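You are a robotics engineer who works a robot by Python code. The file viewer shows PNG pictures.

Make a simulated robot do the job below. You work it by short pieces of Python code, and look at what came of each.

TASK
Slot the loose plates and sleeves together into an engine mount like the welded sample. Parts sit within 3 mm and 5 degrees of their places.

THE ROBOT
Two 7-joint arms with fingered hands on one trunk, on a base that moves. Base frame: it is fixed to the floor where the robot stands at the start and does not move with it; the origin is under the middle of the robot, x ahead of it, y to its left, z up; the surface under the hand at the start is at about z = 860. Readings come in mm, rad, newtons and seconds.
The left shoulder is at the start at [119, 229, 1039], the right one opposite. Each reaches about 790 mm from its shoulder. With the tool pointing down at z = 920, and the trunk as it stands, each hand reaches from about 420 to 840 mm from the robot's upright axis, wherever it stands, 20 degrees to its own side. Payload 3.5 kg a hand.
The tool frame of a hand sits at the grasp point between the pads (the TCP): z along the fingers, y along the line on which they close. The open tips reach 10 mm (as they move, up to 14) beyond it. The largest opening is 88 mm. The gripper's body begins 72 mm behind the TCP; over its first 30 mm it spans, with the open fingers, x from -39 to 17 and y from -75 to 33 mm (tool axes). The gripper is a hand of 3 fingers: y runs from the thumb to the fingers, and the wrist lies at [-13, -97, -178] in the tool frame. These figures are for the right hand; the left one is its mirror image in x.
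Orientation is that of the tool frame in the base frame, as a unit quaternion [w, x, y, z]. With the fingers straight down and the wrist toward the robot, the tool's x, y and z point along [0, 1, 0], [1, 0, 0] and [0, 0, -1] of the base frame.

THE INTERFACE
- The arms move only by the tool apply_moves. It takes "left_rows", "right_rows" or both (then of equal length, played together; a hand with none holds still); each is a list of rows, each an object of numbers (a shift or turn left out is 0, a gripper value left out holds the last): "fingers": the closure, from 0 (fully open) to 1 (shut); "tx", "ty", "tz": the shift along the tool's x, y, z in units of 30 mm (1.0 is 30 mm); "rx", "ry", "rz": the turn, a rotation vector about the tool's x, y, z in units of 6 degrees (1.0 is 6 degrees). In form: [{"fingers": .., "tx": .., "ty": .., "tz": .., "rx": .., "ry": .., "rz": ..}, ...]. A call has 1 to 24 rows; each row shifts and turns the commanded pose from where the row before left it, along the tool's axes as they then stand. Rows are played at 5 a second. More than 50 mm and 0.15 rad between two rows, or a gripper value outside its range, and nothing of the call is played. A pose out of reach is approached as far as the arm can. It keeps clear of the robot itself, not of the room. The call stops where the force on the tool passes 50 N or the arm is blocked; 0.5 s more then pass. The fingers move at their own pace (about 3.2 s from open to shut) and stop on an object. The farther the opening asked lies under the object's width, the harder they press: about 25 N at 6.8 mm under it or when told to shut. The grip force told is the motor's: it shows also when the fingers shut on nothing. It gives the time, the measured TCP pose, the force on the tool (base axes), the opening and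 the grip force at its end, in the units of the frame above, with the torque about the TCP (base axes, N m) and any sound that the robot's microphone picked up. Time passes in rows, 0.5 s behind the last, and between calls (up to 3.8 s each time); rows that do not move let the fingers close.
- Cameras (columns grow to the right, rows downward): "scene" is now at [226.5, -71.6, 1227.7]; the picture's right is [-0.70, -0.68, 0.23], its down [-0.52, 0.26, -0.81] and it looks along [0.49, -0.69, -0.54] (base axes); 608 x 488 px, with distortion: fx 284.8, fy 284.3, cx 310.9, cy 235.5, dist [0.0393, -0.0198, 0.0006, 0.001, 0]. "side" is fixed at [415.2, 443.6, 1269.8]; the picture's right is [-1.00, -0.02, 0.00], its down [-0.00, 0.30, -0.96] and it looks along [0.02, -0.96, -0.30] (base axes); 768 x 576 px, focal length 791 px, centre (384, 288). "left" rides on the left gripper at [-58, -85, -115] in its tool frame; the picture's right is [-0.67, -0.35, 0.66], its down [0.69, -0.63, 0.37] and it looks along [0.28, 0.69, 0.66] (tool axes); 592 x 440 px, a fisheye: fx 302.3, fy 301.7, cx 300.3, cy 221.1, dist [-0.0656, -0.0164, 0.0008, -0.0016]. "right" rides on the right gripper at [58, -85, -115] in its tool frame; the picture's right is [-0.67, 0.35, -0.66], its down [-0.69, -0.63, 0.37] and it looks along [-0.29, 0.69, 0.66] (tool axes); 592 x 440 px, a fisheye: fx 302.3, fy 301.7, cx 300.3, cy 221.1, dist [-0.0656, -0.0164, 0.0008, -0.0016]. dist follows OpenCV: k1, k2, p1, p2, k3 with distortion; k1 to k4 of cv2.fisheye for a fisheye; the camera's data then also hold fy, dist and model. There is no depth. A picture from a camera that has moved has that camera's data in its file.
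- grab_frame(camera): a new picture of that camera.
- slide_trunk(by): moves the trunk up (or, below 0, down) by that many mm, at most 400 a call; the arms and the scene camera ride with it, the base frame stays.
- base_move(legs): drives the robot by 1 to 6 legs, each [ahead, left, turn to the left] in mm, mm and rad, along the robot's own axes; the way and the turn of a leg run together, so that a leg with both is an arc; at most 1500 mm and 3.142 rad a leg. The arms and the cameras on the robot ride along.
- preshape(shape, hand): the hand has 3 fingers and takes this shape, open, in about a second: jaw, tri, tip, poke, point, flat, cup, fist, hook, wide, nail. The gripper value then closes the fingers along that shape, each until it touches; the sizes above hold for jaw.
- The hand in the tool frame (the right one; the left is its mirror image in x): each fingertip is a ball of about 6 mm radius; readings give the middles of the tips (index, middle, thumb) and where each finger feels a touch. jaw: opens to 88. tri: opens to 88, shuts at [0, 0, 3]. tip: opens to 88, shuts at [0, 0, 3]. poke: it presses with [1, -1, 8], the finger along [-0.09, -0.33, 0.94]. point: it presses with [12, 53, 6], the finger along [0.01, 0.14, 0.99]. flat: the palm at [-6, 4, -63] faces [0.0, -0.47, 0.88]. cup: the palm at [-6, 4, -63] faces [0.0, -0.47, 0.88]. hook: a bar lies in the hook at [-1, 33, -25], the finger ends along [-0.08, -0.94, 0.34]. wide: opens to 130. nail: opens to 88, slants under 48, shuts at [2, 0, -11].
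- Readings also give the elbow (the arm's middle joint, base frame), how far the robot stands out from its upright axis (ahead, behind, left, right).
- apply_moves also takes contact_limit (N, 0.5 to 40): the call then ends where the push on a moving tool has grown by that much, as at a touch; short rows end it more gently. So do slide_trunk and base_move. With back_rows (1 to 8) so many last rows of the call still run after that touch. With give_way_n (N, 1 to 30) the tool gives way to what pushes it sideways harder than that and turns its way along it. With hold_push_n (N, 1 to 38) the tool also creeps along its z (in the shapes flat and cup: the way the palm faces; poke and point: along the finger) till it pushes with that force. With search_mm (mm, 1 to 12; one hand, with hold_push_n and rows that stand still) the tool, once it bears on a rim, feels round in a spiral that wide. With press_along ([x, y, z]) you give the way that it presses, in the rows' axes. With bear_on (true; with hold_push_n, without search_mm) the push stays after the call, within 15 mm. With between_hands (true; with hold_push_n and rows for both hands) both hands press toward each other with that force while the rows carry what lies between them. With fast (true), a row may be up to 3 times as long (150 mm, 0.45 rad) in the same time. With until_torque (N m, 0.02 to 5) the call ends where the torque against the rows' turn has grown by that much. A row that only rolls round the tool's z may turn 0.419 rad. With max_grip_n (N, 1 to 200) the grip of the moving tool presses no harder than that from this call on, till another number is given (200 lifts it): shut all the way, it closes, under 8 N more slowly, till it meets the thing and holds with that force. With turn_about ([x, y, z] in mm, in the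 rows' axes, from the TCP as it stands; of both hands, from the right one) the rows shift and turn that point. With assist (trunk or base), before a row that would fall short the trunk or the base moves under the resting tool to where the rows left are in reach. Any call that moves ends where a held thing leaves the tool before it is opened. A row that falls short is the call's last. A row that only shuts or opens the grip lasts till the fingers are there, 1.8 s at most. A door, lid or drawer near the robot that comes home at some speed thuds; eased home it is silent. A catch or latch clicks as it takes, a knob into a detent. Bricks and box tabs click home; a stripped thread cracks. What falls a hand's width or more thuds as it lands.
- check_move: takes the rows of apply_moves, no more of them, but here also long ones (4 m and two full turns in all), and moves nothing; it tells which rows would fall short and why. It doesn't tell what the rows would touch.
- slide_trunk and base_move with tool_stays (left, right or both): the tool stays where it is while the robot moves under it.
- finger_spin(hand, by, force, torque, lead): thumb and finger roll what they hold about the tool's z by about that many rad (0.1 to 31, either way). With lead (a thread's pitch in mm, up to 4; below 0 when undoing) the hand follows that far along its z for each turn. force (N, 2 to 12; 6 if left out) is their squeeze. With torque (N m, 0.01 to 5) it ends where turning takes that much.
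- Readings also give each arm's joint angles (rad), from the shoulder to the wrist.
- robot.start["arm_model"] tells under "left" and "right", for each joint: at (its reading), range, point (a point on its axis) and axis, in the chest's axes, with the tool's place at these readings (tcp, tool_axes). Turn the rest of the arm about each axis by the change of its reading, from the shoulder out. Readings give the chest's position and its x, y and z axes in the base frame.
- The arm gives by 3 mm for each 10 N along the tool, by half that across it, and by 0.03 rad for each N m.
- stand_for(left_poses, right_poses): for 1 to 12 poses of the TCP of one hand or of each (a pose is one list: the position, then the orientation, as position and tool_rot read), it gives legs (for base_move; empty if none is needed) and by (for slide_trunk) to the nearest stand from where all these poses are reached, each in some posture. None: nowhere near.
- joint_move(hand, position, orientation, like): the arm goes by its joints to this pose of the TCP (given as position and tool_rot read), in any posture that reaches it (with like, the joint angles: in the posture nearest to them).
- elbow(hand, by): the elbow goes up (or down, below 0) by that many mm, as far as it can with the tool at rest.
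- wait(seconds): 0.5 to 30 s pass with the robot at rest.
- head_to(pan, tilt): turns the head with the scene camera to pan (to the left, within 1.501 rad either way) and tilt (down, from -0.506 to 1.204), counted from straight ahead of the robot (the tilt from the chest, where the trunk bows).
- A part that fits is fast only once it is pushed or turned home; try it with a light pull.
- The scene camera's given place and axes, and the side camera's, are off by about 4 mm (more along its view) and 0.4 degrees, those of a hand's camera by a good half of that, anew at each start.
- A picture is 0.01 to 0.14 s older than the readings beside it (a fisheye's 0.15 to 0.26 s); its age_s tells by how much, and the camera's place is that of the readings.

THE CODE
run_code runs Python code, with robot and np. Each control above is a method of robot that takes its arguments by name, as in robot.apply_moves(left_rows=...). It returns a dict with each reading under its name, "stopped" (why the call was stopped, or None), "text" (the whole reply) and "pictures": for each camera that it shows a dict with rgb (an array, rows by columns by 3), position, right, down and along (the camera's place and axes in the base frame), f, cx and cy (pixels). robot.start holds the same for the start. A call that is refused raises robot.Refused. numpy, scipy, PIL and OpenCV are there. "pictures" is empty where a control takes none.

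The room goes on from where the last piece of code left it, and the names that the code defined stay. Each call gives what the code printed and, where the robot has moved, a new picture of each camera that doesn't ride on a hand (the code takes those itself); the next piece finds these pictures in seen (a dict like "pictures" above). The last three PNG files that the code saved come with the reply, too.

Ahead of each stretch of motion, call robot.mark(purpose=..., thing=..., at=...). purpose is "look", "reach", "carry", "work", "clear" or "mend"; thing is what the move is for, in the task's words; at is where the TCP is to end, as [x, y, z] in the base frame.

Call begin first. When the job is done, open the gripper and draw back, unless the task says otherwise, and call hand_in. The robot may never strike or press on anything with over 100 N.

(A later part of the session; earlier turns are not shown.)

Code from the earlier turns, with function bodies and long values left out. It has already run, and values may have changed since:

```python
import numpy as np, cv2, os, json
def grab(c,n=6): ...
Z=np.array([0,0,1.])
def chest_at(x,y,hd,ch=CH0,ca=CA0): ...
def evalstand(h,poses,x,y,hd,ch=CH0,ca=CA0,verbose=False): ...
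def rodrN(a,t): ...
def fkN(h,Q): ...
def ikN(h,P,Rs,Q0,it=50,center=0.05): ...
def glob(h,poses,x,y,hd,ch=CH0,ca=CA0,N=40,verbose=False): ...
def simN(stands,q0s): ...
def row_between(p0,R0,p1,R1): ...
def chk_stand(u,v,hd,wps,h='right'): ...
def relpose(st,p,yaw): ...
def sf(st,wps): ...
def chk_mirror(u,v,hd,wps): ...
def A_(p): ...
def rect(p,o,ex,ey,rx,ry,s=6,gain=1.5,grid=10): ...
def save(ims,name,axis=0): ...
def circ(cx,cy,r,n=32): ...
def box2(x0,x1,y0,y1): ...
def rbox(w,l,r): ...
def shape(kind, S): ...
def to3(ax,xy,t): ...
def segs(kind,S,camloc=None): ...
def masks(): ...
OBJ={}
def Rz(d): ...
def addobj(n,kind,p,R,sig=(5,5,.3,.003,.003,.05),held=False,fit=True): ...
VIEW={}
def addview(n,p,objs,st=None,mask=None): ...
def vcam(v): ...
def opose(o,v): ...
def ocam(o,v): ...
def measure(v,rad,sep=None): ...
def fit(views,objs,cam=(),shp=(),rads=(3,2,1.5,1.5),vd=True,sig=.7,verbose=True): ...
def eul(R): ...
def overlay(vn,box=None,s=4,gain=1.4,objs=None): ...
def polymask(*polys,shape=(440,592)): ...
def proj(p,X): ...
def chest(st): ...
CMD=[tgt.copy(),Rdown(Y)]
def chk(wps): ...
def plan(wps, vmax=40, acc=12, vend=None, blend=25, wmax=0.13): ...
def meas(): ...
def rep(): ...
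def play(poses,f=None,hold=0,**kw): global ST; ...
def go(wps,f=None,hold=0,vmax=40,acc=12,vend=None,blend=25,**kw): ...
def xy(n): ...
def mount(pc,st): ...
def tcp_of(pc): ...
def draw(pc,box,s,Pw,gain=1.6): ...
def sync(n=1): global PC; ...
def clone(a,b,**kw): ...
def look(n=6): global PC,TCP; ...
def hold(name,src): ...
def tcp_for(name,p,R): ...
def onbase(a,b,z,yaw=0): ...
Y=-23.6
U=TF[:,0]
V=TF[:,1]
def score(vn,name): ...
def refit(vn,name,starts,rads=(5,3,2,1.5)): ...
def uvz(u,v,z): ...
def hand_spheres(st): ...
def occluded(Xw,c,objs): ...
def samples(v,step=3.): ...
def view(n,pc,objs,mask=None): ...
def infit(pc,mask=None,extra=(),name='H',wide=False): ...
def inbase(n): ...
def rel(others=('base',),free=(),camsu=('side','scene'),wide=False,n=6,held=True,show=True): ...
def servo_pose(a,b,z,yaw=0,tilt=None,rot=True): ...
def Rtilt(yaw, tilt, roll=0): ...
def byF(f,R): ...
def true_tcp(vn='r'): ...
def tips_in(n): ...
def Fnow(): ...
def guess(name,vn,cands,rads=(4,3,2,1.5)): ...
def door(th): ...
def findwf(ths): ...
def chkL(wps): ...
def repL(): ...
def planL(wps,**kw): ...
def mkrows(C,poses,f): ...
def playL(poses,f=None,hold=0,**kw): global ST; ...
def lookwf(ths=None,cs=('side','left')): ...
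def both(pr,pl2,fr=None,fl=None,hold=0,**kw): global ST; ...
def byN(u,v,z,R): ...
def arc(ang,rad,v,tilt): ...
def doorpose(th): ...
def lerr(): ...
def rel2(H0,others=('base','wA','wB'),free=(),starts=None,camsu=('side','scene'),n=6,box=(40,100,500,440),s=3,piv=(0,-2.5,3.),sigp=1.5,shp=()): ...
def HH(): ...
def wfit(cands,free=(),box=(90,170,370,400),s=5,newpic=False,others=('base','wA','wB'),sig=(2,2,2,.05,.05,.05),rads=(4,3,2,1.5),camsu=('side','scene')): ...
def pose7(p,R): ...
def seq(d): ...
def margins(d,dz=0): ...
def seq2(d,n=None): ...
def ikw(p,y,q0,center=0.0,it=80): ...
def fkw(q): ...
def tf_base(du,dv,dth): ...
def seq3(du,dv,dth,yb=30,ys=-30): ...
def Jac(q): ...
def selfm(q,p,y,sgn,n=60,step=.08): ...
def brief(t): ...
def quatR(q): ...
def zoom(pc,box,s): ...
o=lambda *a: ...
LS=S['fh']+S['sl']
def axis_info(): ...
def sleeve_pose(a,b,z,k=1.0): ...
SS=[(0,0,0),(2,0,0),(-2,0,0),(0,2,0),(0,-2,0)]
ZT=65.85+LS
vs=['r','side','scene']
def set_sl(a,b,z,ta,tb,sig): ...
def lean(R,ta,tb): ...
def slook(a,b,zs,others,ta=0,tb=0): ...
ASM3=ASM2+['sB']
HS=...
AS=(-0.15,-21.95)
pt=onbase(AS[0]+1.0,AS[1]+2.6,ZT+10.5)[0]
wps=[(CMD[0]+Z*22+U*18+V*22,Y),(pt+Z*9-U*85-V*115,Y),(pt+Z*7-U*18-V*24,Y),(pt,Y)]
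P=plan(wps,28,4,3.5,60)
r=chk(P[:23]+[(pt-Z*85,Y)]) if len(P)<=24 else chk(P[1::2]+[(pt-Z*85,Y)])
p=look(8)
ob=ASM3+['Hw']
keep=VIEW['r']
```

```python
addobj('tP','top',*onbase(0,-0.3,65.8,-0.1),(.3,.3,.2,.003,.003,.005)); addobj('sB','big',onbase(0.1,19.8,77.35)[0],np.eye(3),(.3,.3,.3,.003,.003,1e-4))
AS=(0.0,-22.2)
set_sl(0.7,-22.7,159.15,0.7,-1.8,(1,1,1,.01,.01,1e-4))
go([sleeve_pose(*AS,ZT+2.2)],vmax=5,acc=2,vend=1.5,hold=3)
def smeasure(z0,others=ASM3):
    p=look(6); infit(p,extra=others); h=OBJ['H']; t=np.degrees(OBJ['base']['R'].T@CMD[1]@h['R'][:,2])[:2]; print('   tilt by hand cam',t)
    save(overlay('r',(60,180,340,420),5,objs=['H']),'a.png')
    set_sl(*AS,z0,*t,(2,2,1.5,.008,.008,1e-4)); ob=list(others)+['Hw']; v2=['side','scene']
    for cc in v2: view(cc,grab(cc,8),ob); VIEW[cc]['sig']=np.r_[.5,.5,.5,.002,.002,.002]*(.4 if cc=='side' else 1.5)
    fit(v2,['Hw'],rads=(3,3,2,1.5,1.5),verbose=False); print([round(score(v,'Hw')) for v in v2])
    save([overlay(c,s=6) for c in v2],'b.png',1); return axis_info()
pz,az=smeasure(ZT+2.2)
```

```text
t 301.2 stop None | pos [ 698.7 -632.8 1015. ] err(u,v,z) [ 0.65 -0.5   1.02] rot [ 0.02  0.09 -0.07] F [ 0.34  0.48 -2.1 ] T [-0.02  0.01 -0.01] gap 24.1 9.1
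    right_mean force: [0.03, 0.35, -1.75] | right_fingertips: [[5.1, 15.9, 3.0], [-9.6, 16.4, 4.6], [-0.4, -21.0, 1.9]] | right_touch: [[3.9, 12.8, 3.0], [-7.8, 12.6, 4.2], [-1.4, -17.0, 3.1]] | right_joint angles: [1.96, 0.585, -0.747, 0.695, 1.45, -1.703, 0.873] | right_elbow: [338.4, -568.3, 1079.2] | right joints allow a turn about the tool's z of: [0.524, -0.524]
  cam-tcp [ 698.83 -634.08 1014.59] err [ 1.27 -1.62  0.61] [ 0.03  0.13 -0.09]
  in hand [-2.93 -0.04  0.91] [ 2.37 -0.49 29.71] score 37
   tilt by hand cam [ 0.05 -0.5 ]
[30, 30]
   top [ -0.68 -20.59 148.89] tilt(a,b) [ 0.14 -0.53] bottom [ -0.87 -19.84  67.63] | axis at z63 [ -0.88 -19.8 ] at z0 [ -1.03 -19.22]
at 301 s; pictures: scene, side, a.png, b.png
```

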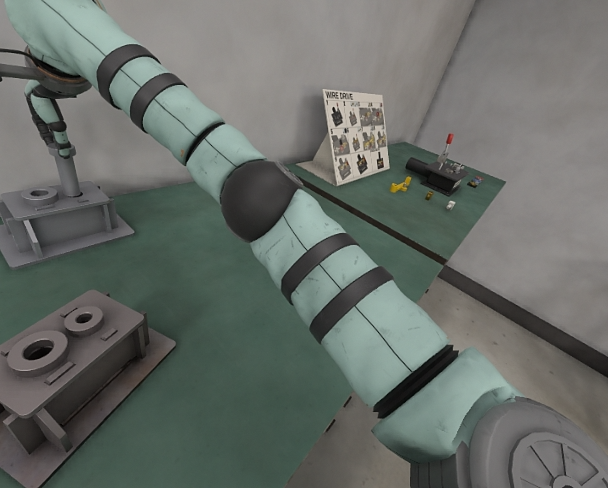

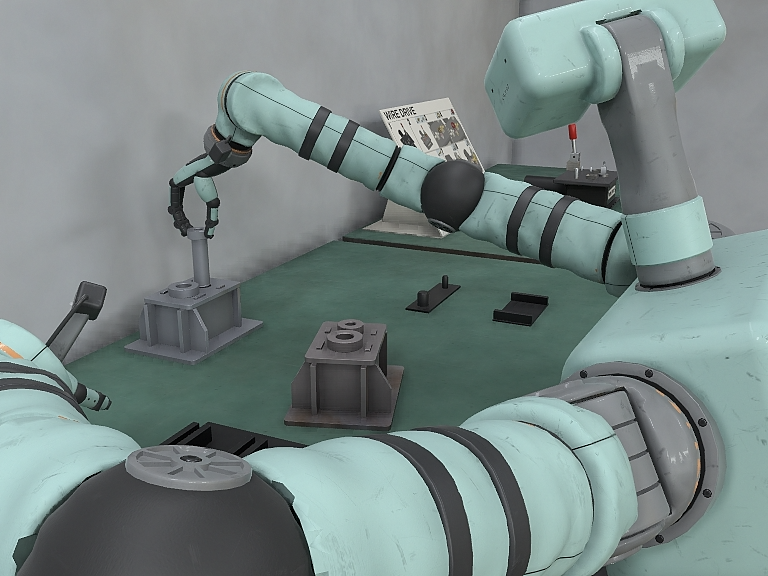

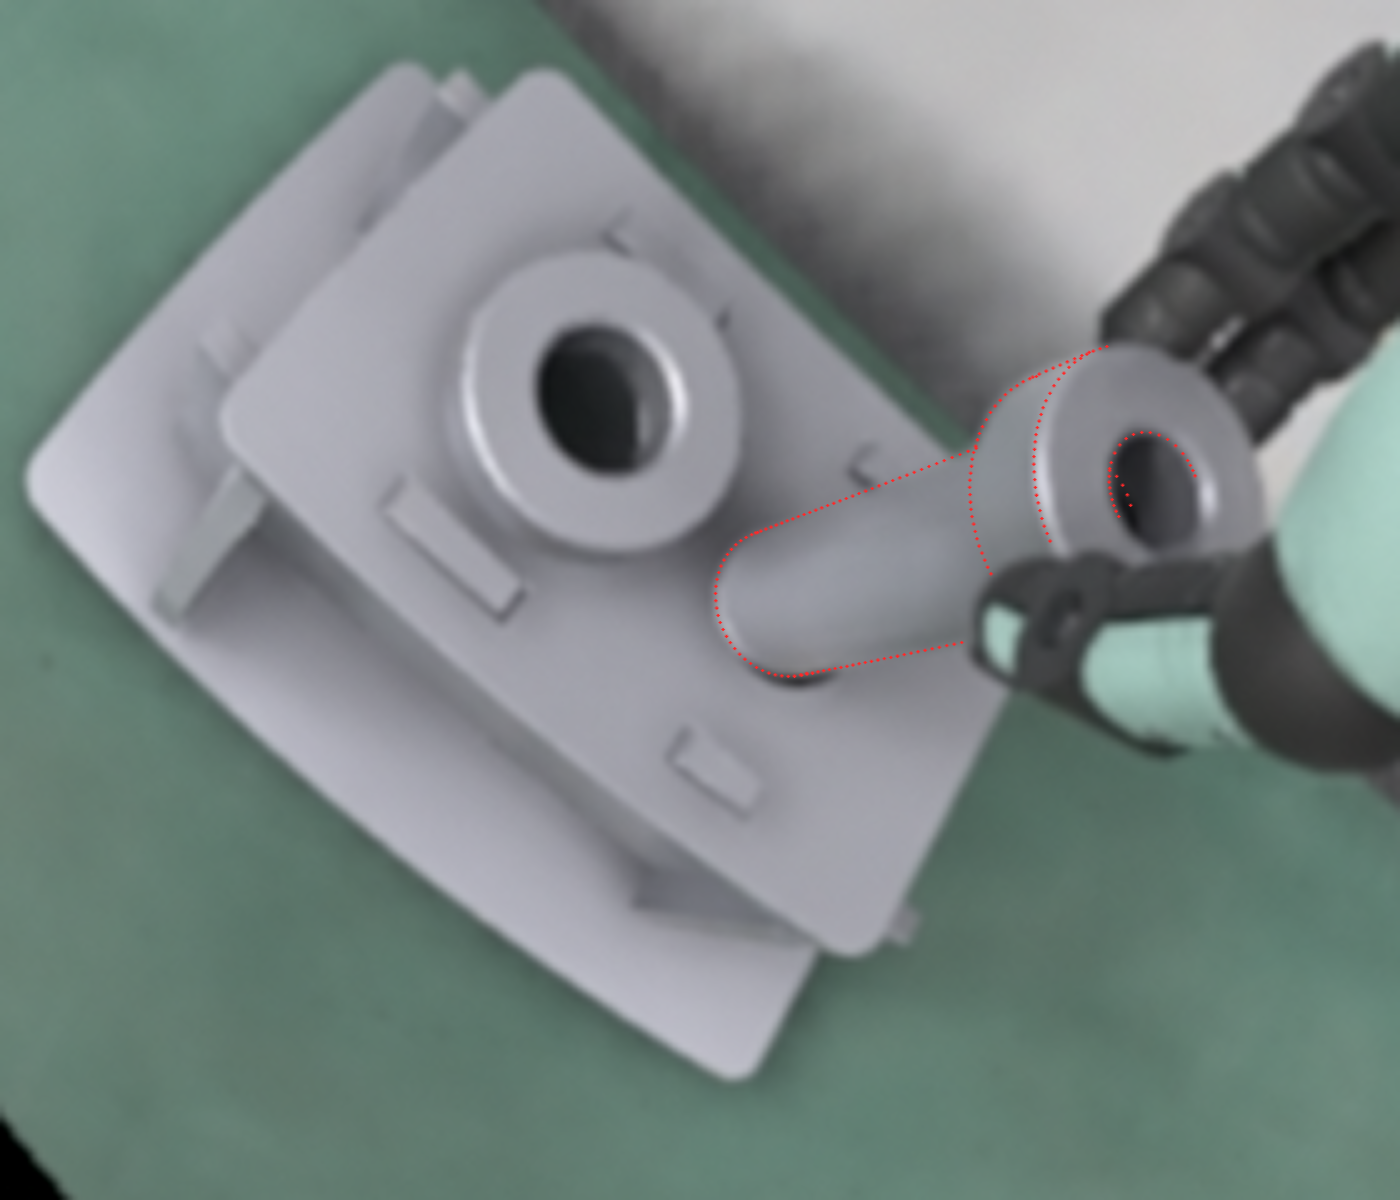

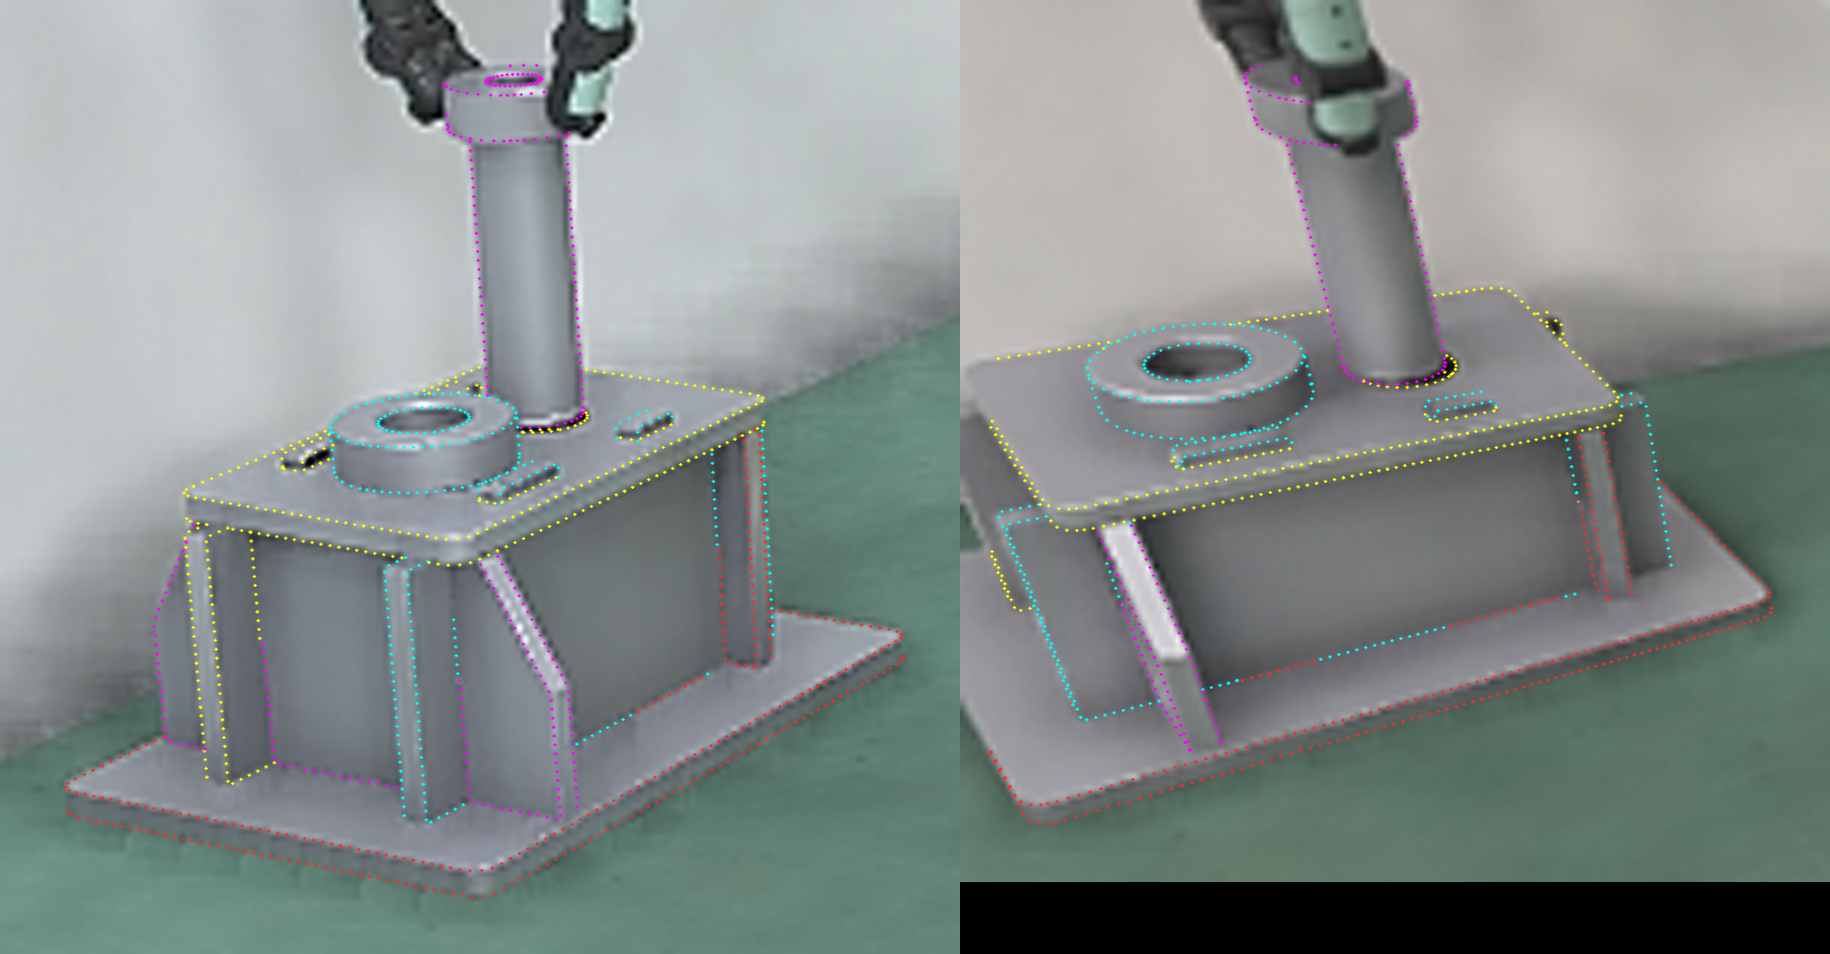

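```python
play([sleeve_pose(*AS,ZT+z) for z in (1.6,1.3)],hold=2)
pz,az=smeasure(ZT+1.3); bt=pz-az*LS
if np.hypot(bt[0]-AS[0],bt[1]-AS[1])<1.3:
    play([sleeve_pose(*AS,ZT+z,k=.6) for z in (0.8,0.1,-0.7,-1.6,-2.6)],hold=2)
    pz,az=smeasure(ZT-2)
```

```text
t 302.1 stop None | pos [ 698.9 -635.1 1014.8] err(u,v,z) [ 1.07 -0.91  1.29] rot [ 0.2  -0.1  -0.07] F [-0.23 -0.97 -2.2 ] T [-0.01 -0.01  0.  ] gap 24.1 9.2
    right_mean force: [0.27, -0.56, -2.08] | right_fingertips: [[5.1, 15.9, 3.0], [-9.6, 16.4, 4.6], [1.4, -20.7, 1.0]] | right_touch: [[3.5, 12.9, 3.2], [-7.8, 12.3, 3.9], [-1.2, -16.7, 2.9]] | right_joint angles: [1.958, 0.586, -0.75, 0.698, 1.443, -1.7, 0.871] | right_elbow: [339.5, -568.3, 1081.2] | right joints allow a turn about the tool's z of: [0.524, -0.349]
  cam-tcp [ 699.26 -633.76 1014.19] err [0.86 0.46 0.68] [ 0.09 -0.12 -0.02]
  in hand [-2.96  0.02  1.05] [ 2.58 -0.38 26.7 ] score 33
   tilt by hand cam [-0.02 -0.15]
[32, 28]
   top [ -0.28 -21.87 148.76] tilt(a,b) [-0.   -0.23] bottom [ -0.27 -21.54  67.5 ] | axis at z63 [ -0.27 -21.52] at z0 [ -0.27 -21.26]
t 303.6 stop None | pos [ 698.5 -636.1 1009.3] err(u,v,z) [ 0.82 -1.66  0.05] rot [ 0.34 -0.1  -0.07] F [-0.34  0.29 -2.2 ] T [0.01 0.   0.01] gap 24.1 8.7
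    right_mean force: [-0.06, -0.01, -1.73] | right_fingertips: [[5.1, 15.9, 3.0], [-9.6, 16.4, 4.6], [1.4, -20.7, 1.0]] | right_touch: [[4.3, 12.8, 3.4], [-7.9, 13.1, 4.0], [-1.0, -16.8, 3.4]] | right_joint angles: [1.944, 0.59, -0.75, 0.714, 1.44, -1.695, 0.873] | right_elbow: [337.3, -571.0, 1072.8] | right joints allow a turn about the tool's z of: [0.524, -0.524]
  cam-tcp [ 698.42 -634.67 1008.05] err [ 0.18 -0.38 -1.2 ] [ 0.22  0.11 -0.1 ]
  in hand [-2.87 -0.16  0.84] [ 2.86 -0.06 26.71] score 32
   tilt by hand cam [ 0.4  -0.11]
[29, 24]
   top [  0.33 -22.74 143.51] tilt(a,b) [ 0.34 -0.16] bottom [ -0.15 -22.52  62.25] | axis at z63 [ -0.15 -22.52] at z0 [ -0.52 -22.34]
at 304 s; pictures: scene, side, a.png, b.png
```

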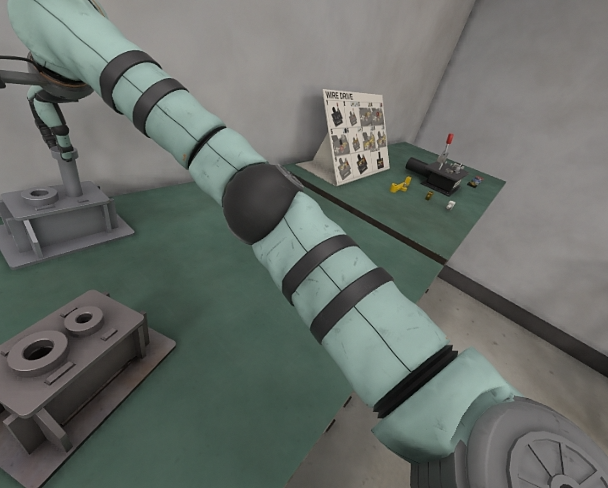

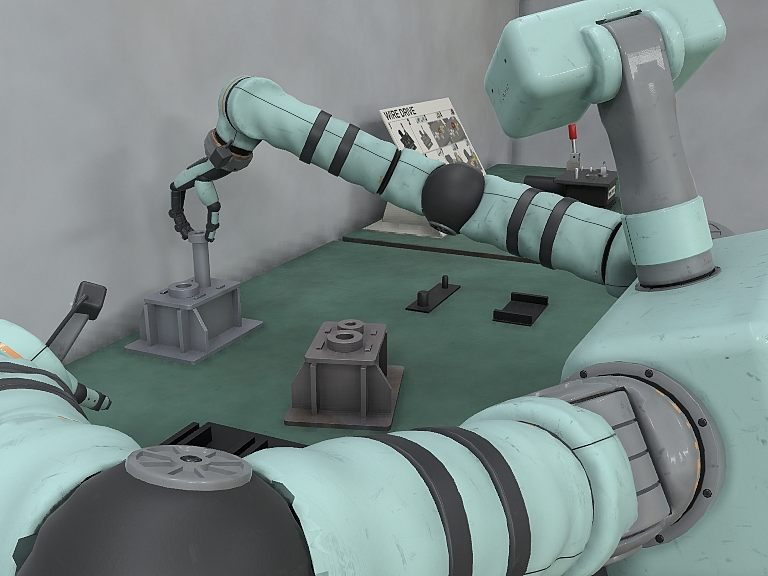

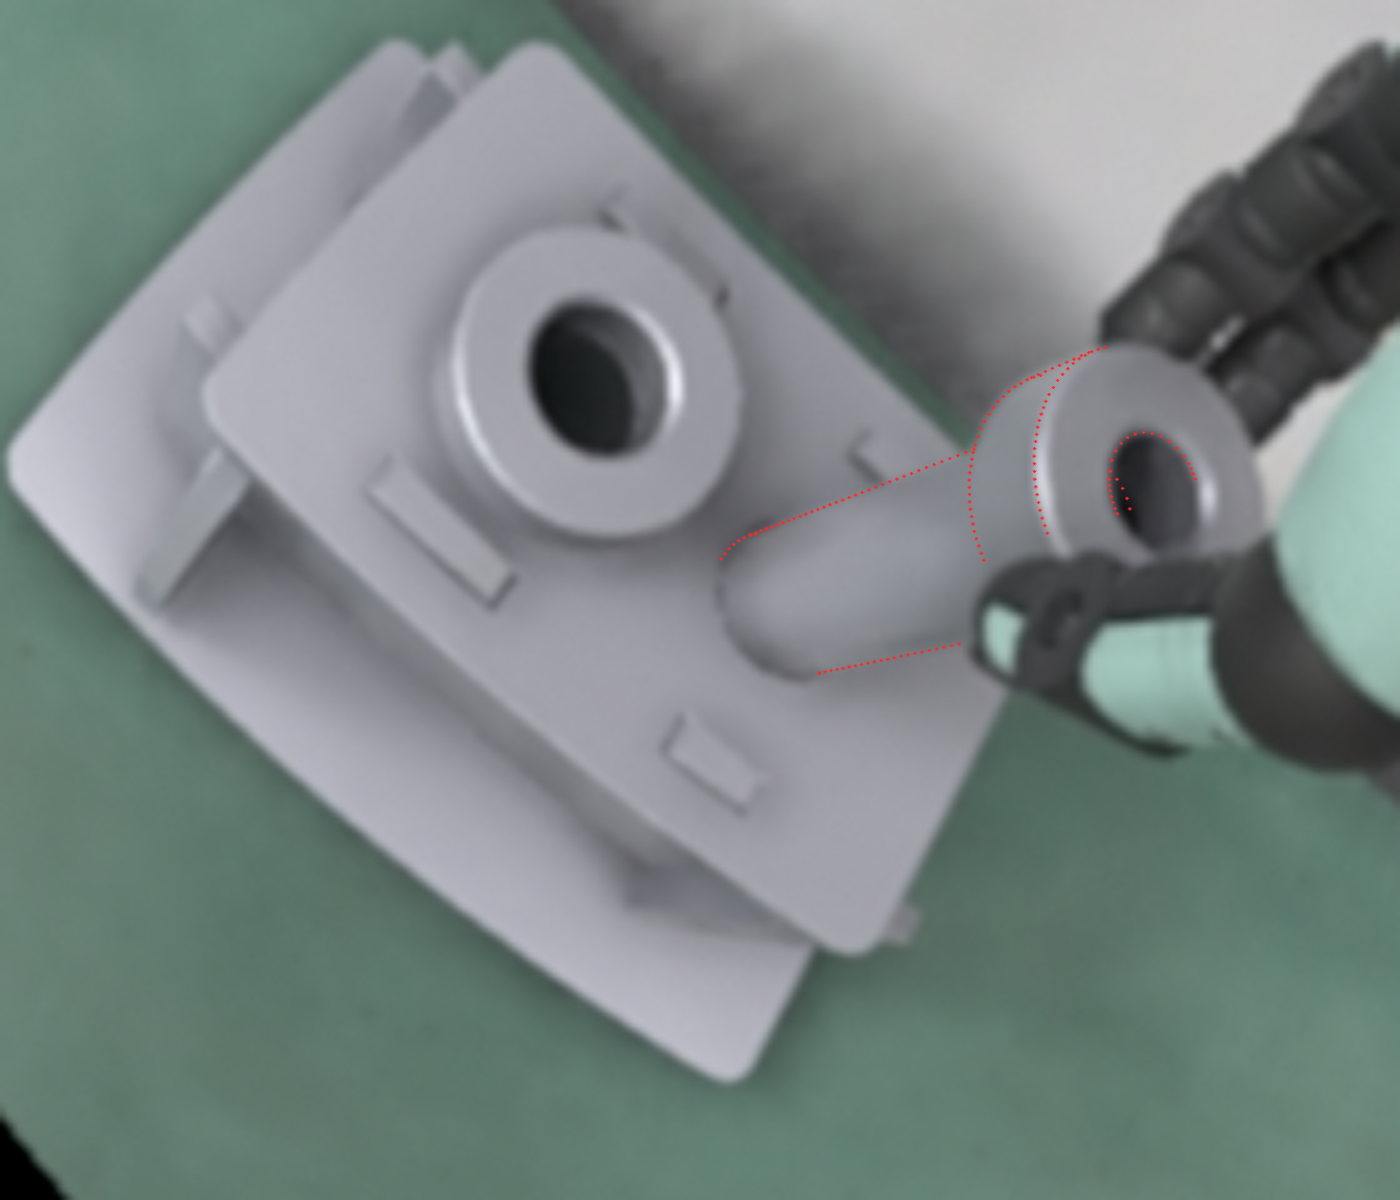

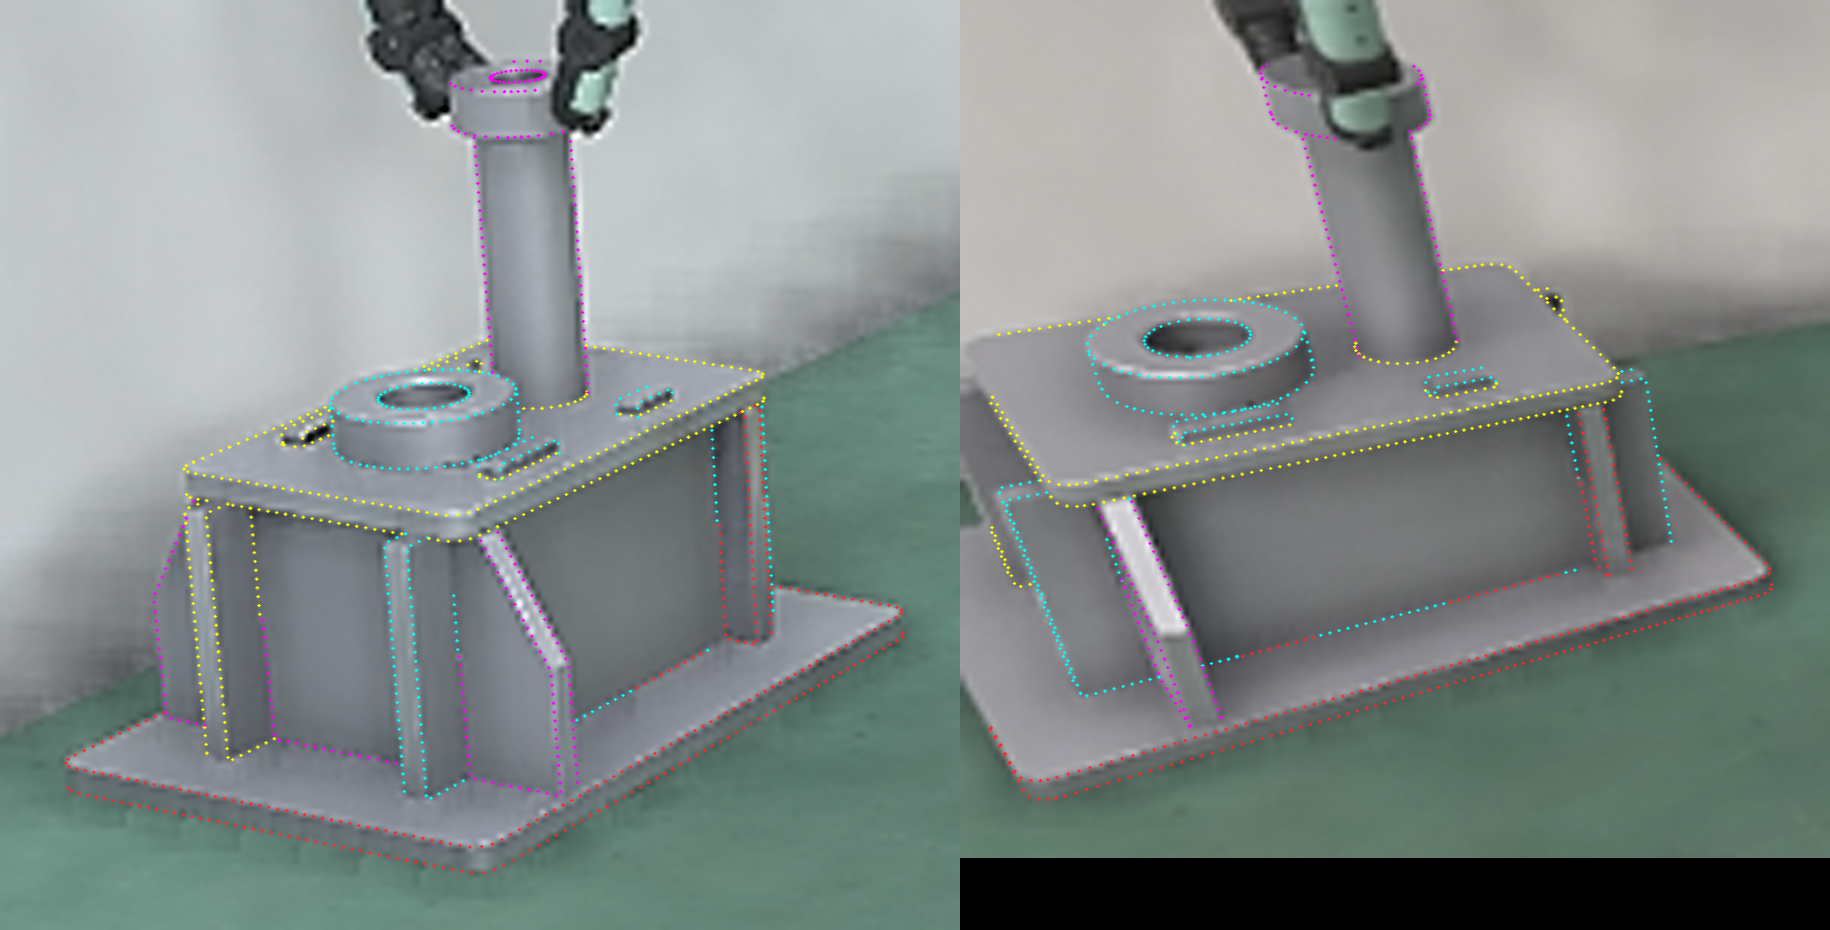

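```python
go([sleeve_pose(0.05,-22.6,135,k=.6),sleeve_pose(0.05,-22.7,98,k=.6)],vmax=7,acc=2.5,vend=3,hold=2,blend=4)
pz,az=slook(*AS,(97,99),ASM3)
save([overlay('side',(150,240,260,320),8),overlay('scene',(15,150,125,225),8)],'b.png',1)
```

```text
t 306.5 stop None | pos [ 699.2 -634.8  963.3] err(u,v,z) [ 1.21 -0.23 -0.44] rot [-0.1  -0.09 -0.16] F [-0.65  1.24 -1.7 ] T [0.03 0.01 0.01] gap 24.8 9.2
    right_mean force: [-0.06, 0.43, -1.86] | right_fingertips: [[5.1, 15.9, 3.0], [-9.3, 17.6, 3.2], [0.0, -20.8, 1.9]] | right_touch: [[3.5, 12.0, 3.0], [-8.0, 13.5, 2.8], [-1.3, -17.5, 2.5]] | right_joint angles: [1.831, 0.618, -0.764, 0.85, 1.396, -1.649, 0.929] | right_elbow: [329.8, -586.6, 1041.4] | right joints allow a turn about the tool's z of: [0.698, -0.524]
  cam-tcp [ 698.42 -634.48  963.52] err [ 0.37 -0.24 -0.23] [ 0.1  -0.1  -0.19]
[25, 10, 12] hand tilt [-1.03  2.57]
   top [ -0.47 -22.66  98.06] tilt(a,b) [-0.42  0.13] bottom [  0.12 -22.84  16.8 ] | axis at z63 [ -0.22 -22.73] at z0 [  0.25 -22.87]
at 307 s; pictures: scene, side, a.png, b.png
```

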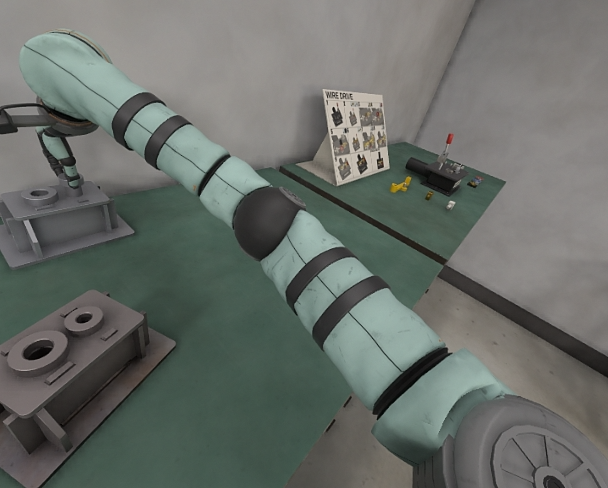

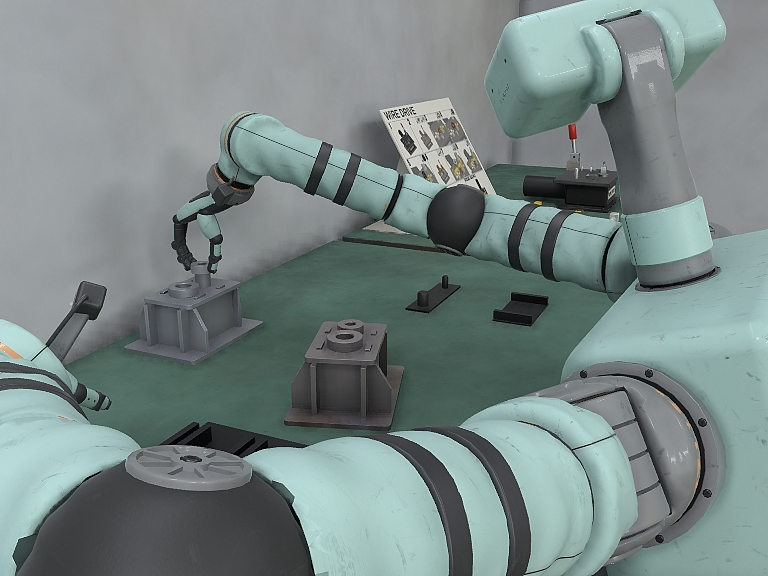

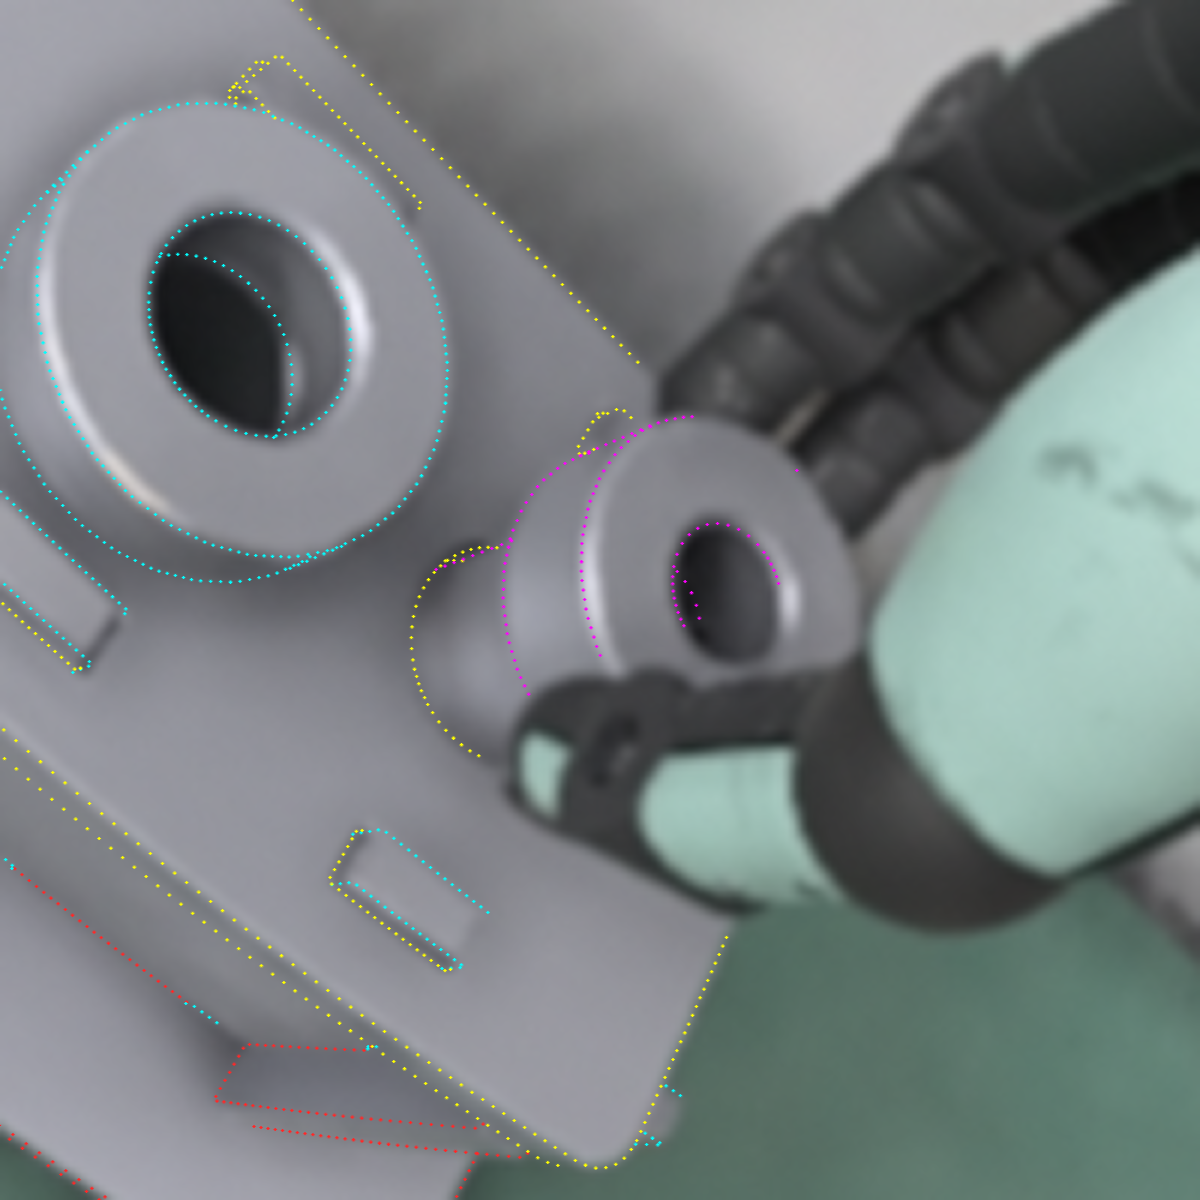

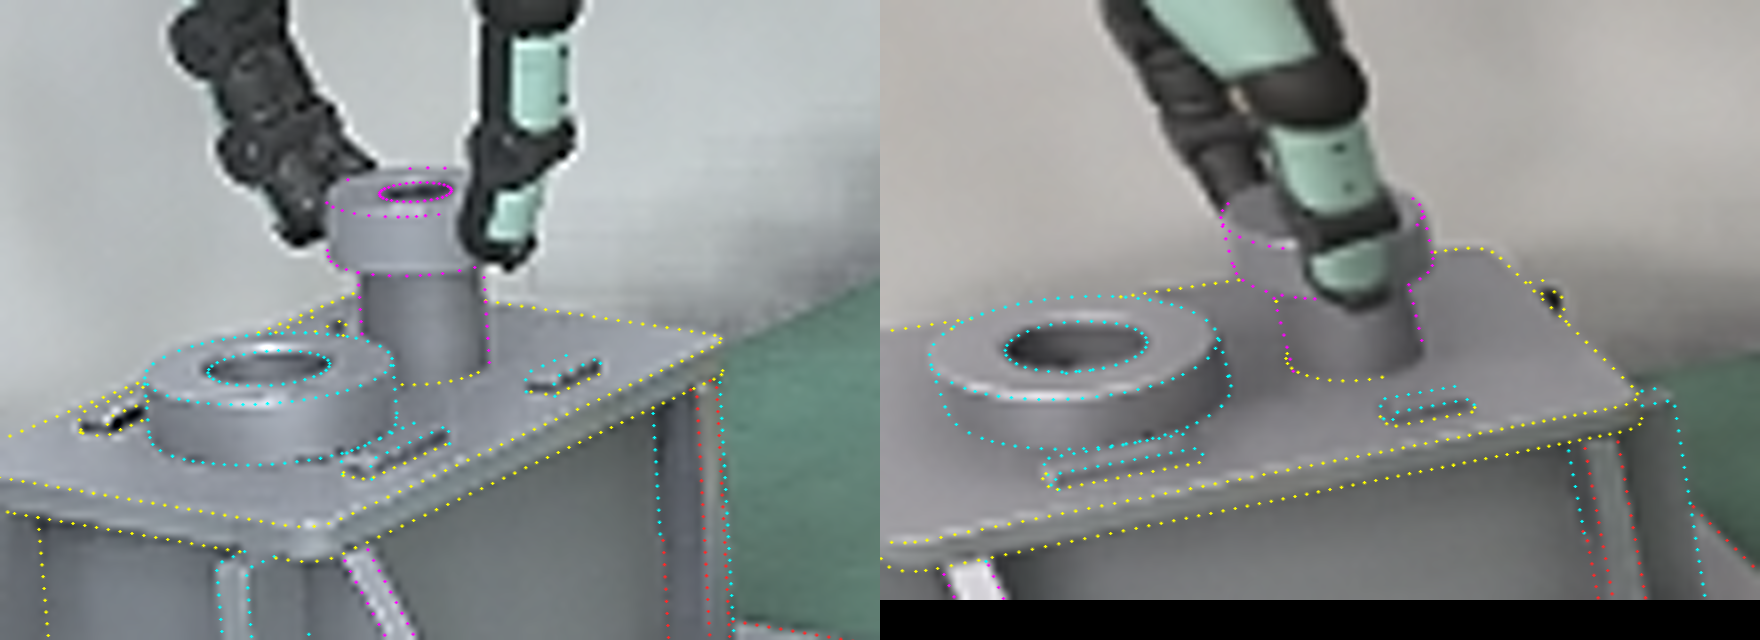

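```python
print(CMD)
for z in (96,80): print(sleeve_pose(*AS,z,k=0))
```

```text
[array([ 698.18, -634.1 ,  963.74]), array([[ 0.4 ,  0.92, -0.  ],
       [ 0.92, -0.4 , -0.05],
       [-0.04,  0.02, -1.  ]])]
(array([ 698.8 , -633.87,  961.69]), array([[ 0.4 ,  0.92, -0.  ],
       [ 0.92, -0.4 , -0.05],
       [-0.04,  0.02, -1.  ]]))
(array([ 698.8 , -633.87,  945.69]), array([[ 0.4 ,  0.92, -0.  ],
       [ 0.92, -0.4 , -0.05],
       [-0.04,  0.02, -1.  ]]))
at 307 s; pictures: none, as the robot has not moved
```

```python
robot.mark(purpose='carry',thing='small sleeve',at=[float(x) for x in sleeve_pose(*AS,77.5,k=0)[0]])
play([sleeve_pose(*AS,z,k=0) for z in (96,93,89.5,86,84,82.5,81.5,80.7,80,79.2)],hold=2)
print(slook(*AS,(79,81),ASM3))
```

```text
t 309.0 stop None | pos [ 699.7 -634.4  946. ] err(u,v,z) [ 1.03 -0.12  1.11] rot [-0.1  -0.09 -0.16] F [-0.75  0.22 -1.9 ] T [ 0.01  0.02 -0.01] gap 24.9 9.3
    right_mean force: [-0.27, 0.61, -1.92] | right_fingertips: [[5.1, 15.9, 3.0], [-9.3, 17.6, 3.2], [1.4, -20.8, 2.5]] | right_touch: [[4.1, 11.7, 2.9], [-8.1, 13.3, 3.0], [0.2, -17.1, 2.9]] | right_joint angles: [1.794, 0.62, -0.77, 0.876, 1.374, -1.621, 0.934] | right_elbow: [330.8, -592.6, 1031.1] | right joints allow a turn about the tool's z of: [0.698, -0.698]
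  cam-tcp [ 697.79 -635.08  946.05] err [-0.45 -1.51  1.17] [ 0.05 -0.02 -0.17]
[33, 3, 11] hand tilt [-1.03  2.57]
   top [  0.36 -22.65  79.64] tilt(a,b) [ 0.1  -0.51] bottom [  0.22 -21.93  -1.62] | axis at z63 [  0.33 -22.5 ] at z0 [  0.22 -21.94]
(array([  0.36, -22.65,  79.64]), array([ 0.  , -0.01,  1.  ]))
at 309 s; pictures: scene, side, a.png, b.png
```

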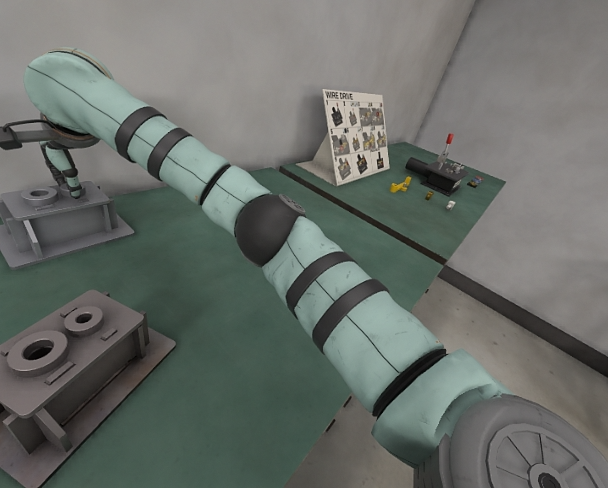

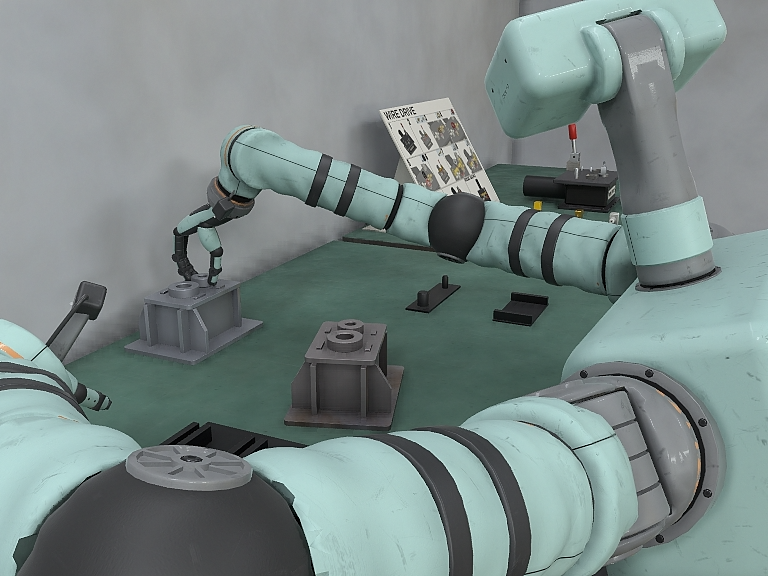

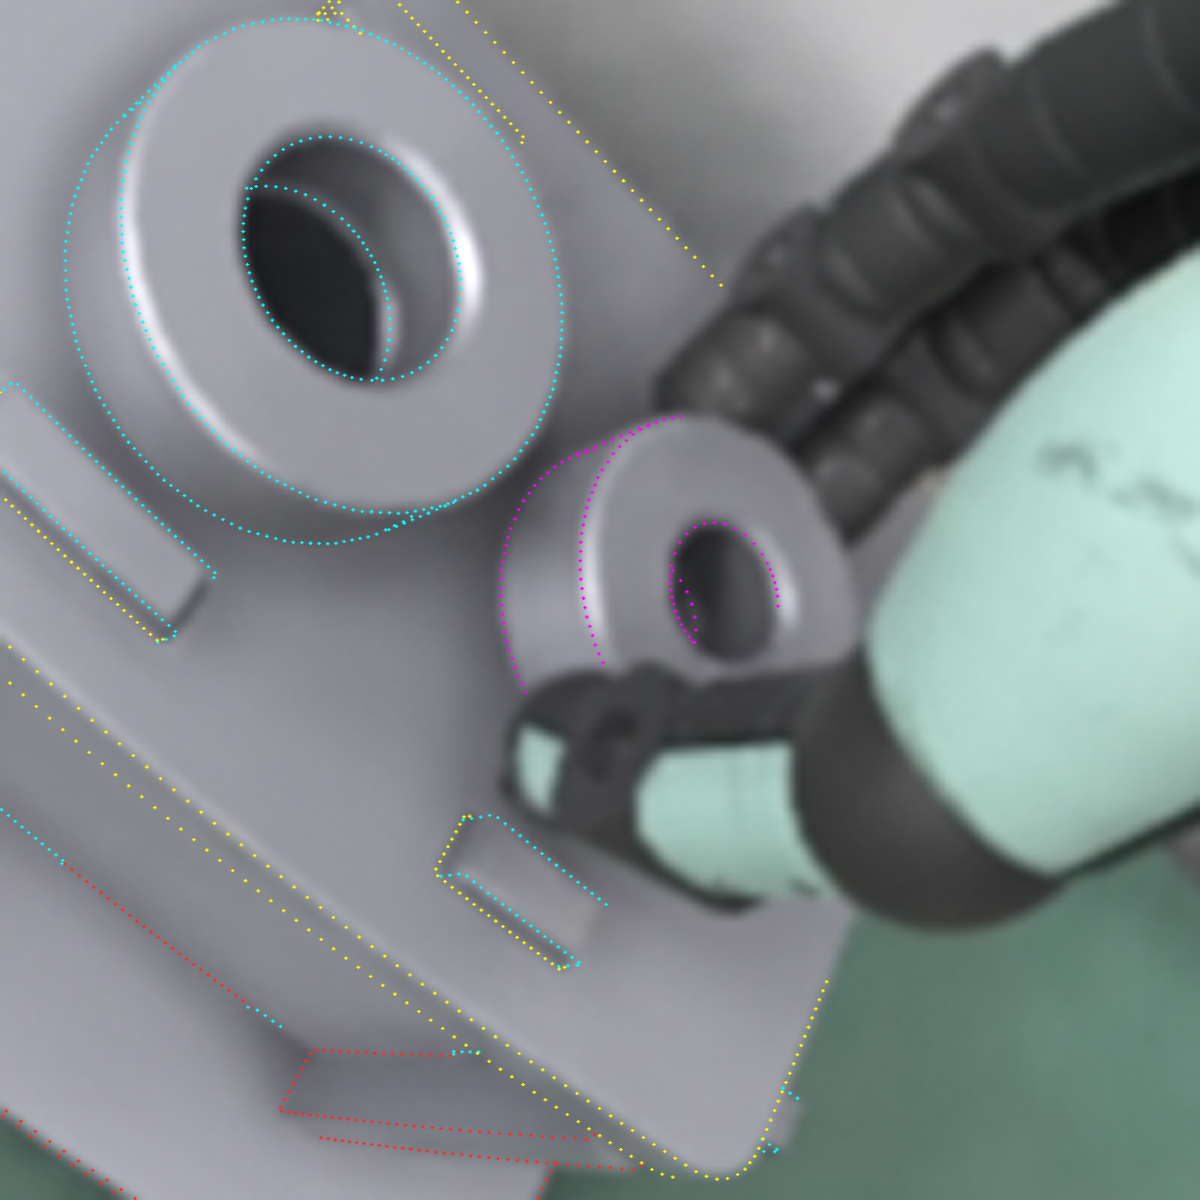

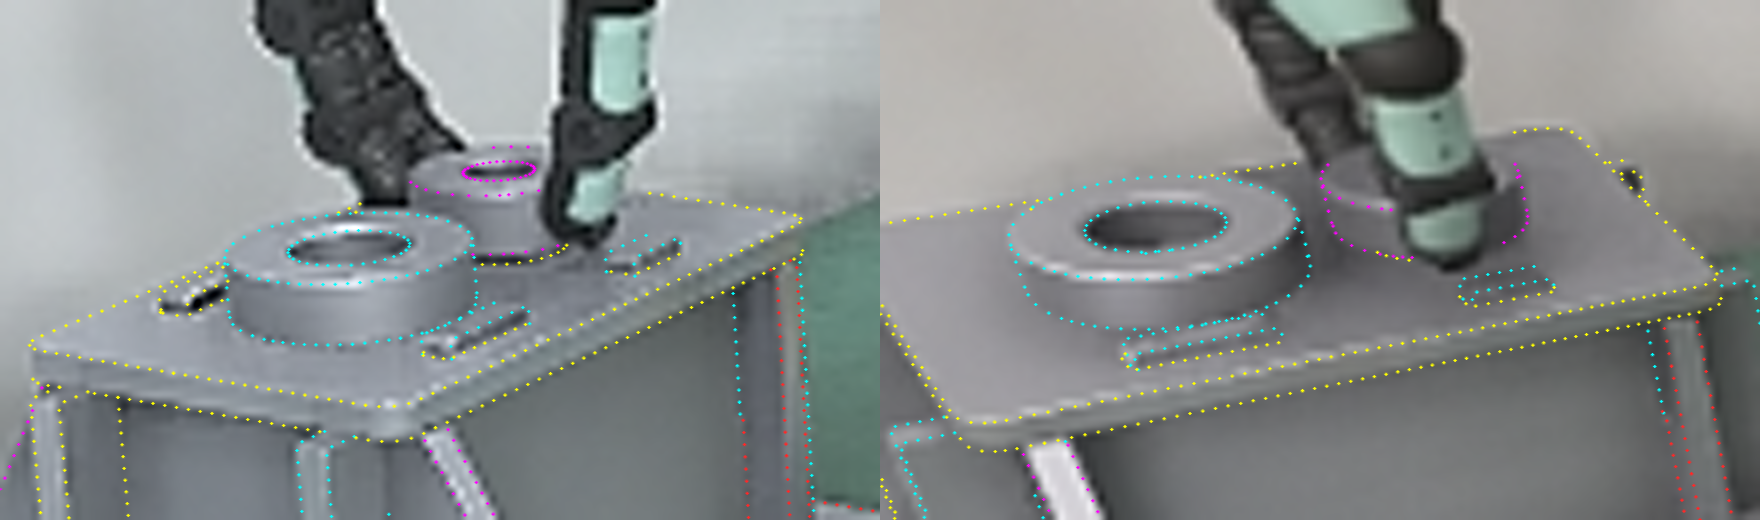

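```python
p0,R0=CMD[0].copy(),CMD[1].copy()
robot.mark(purpose='work',thing='small sleeve',at=[float(x) for x in p0-Z*2.8])
play([(p0-Z*z,R0) for z in (0.9,1.7,2.3,2.8)],hold=2)
print(slook(*AS,(77.3,79),ASM3))
```

```text
t 310.3 stop None | pos [ 699.  -634.5  942.8] err(u,v,z) [ 0.43 -0.5   0.71] rot [-0.1  -0.09 -0.16] F [-0.98  0.01 -0.9 ] T [ 0.01  0.02 -0.01] gap 24.8 9.0
    right_mean force: [-0.76, 1.05, -1.93] | right_fingertips: [[5.1, 15.9, 3.0], [-9.3, 17.6, 3.2], [1.4, -20.8, 2.5]] | right_touch: [[4.3, 11.4, 2.9], [-7.5, 12.6, 3.4], [-0.2, -17.6, 3.0]] | right_joint angles: [1.791, 0.62, -0.77, 0.876, 1.37, -1.616, 0.932] | right_elbow: [328.6, -590.9, 1032.1] | right joints allow a turn about the tool's z of: [0.873, -0.698]
  cam-tcp [ 698.97 -634.86  943.13] err [ 0.55 -0.83  1.04] [ 0.04 -0.07 -0.1 ]
[28, 3, 11] hand tilt [-1.03  2.57]
   top [  0.39 -22.41  77.58] tilt(a,b) [ 0.25 -0.02] bottom [  0.03 -22.38  -3.68] | axis at z63 [  0.33 -22.4 ] at z0 [  0.05 -22.38]
(array([  0.39, -22.41,  77.58]), array([ 0., -0.,  1.]))
at 310 s; pictures: scene, side, a.png, b.png
```

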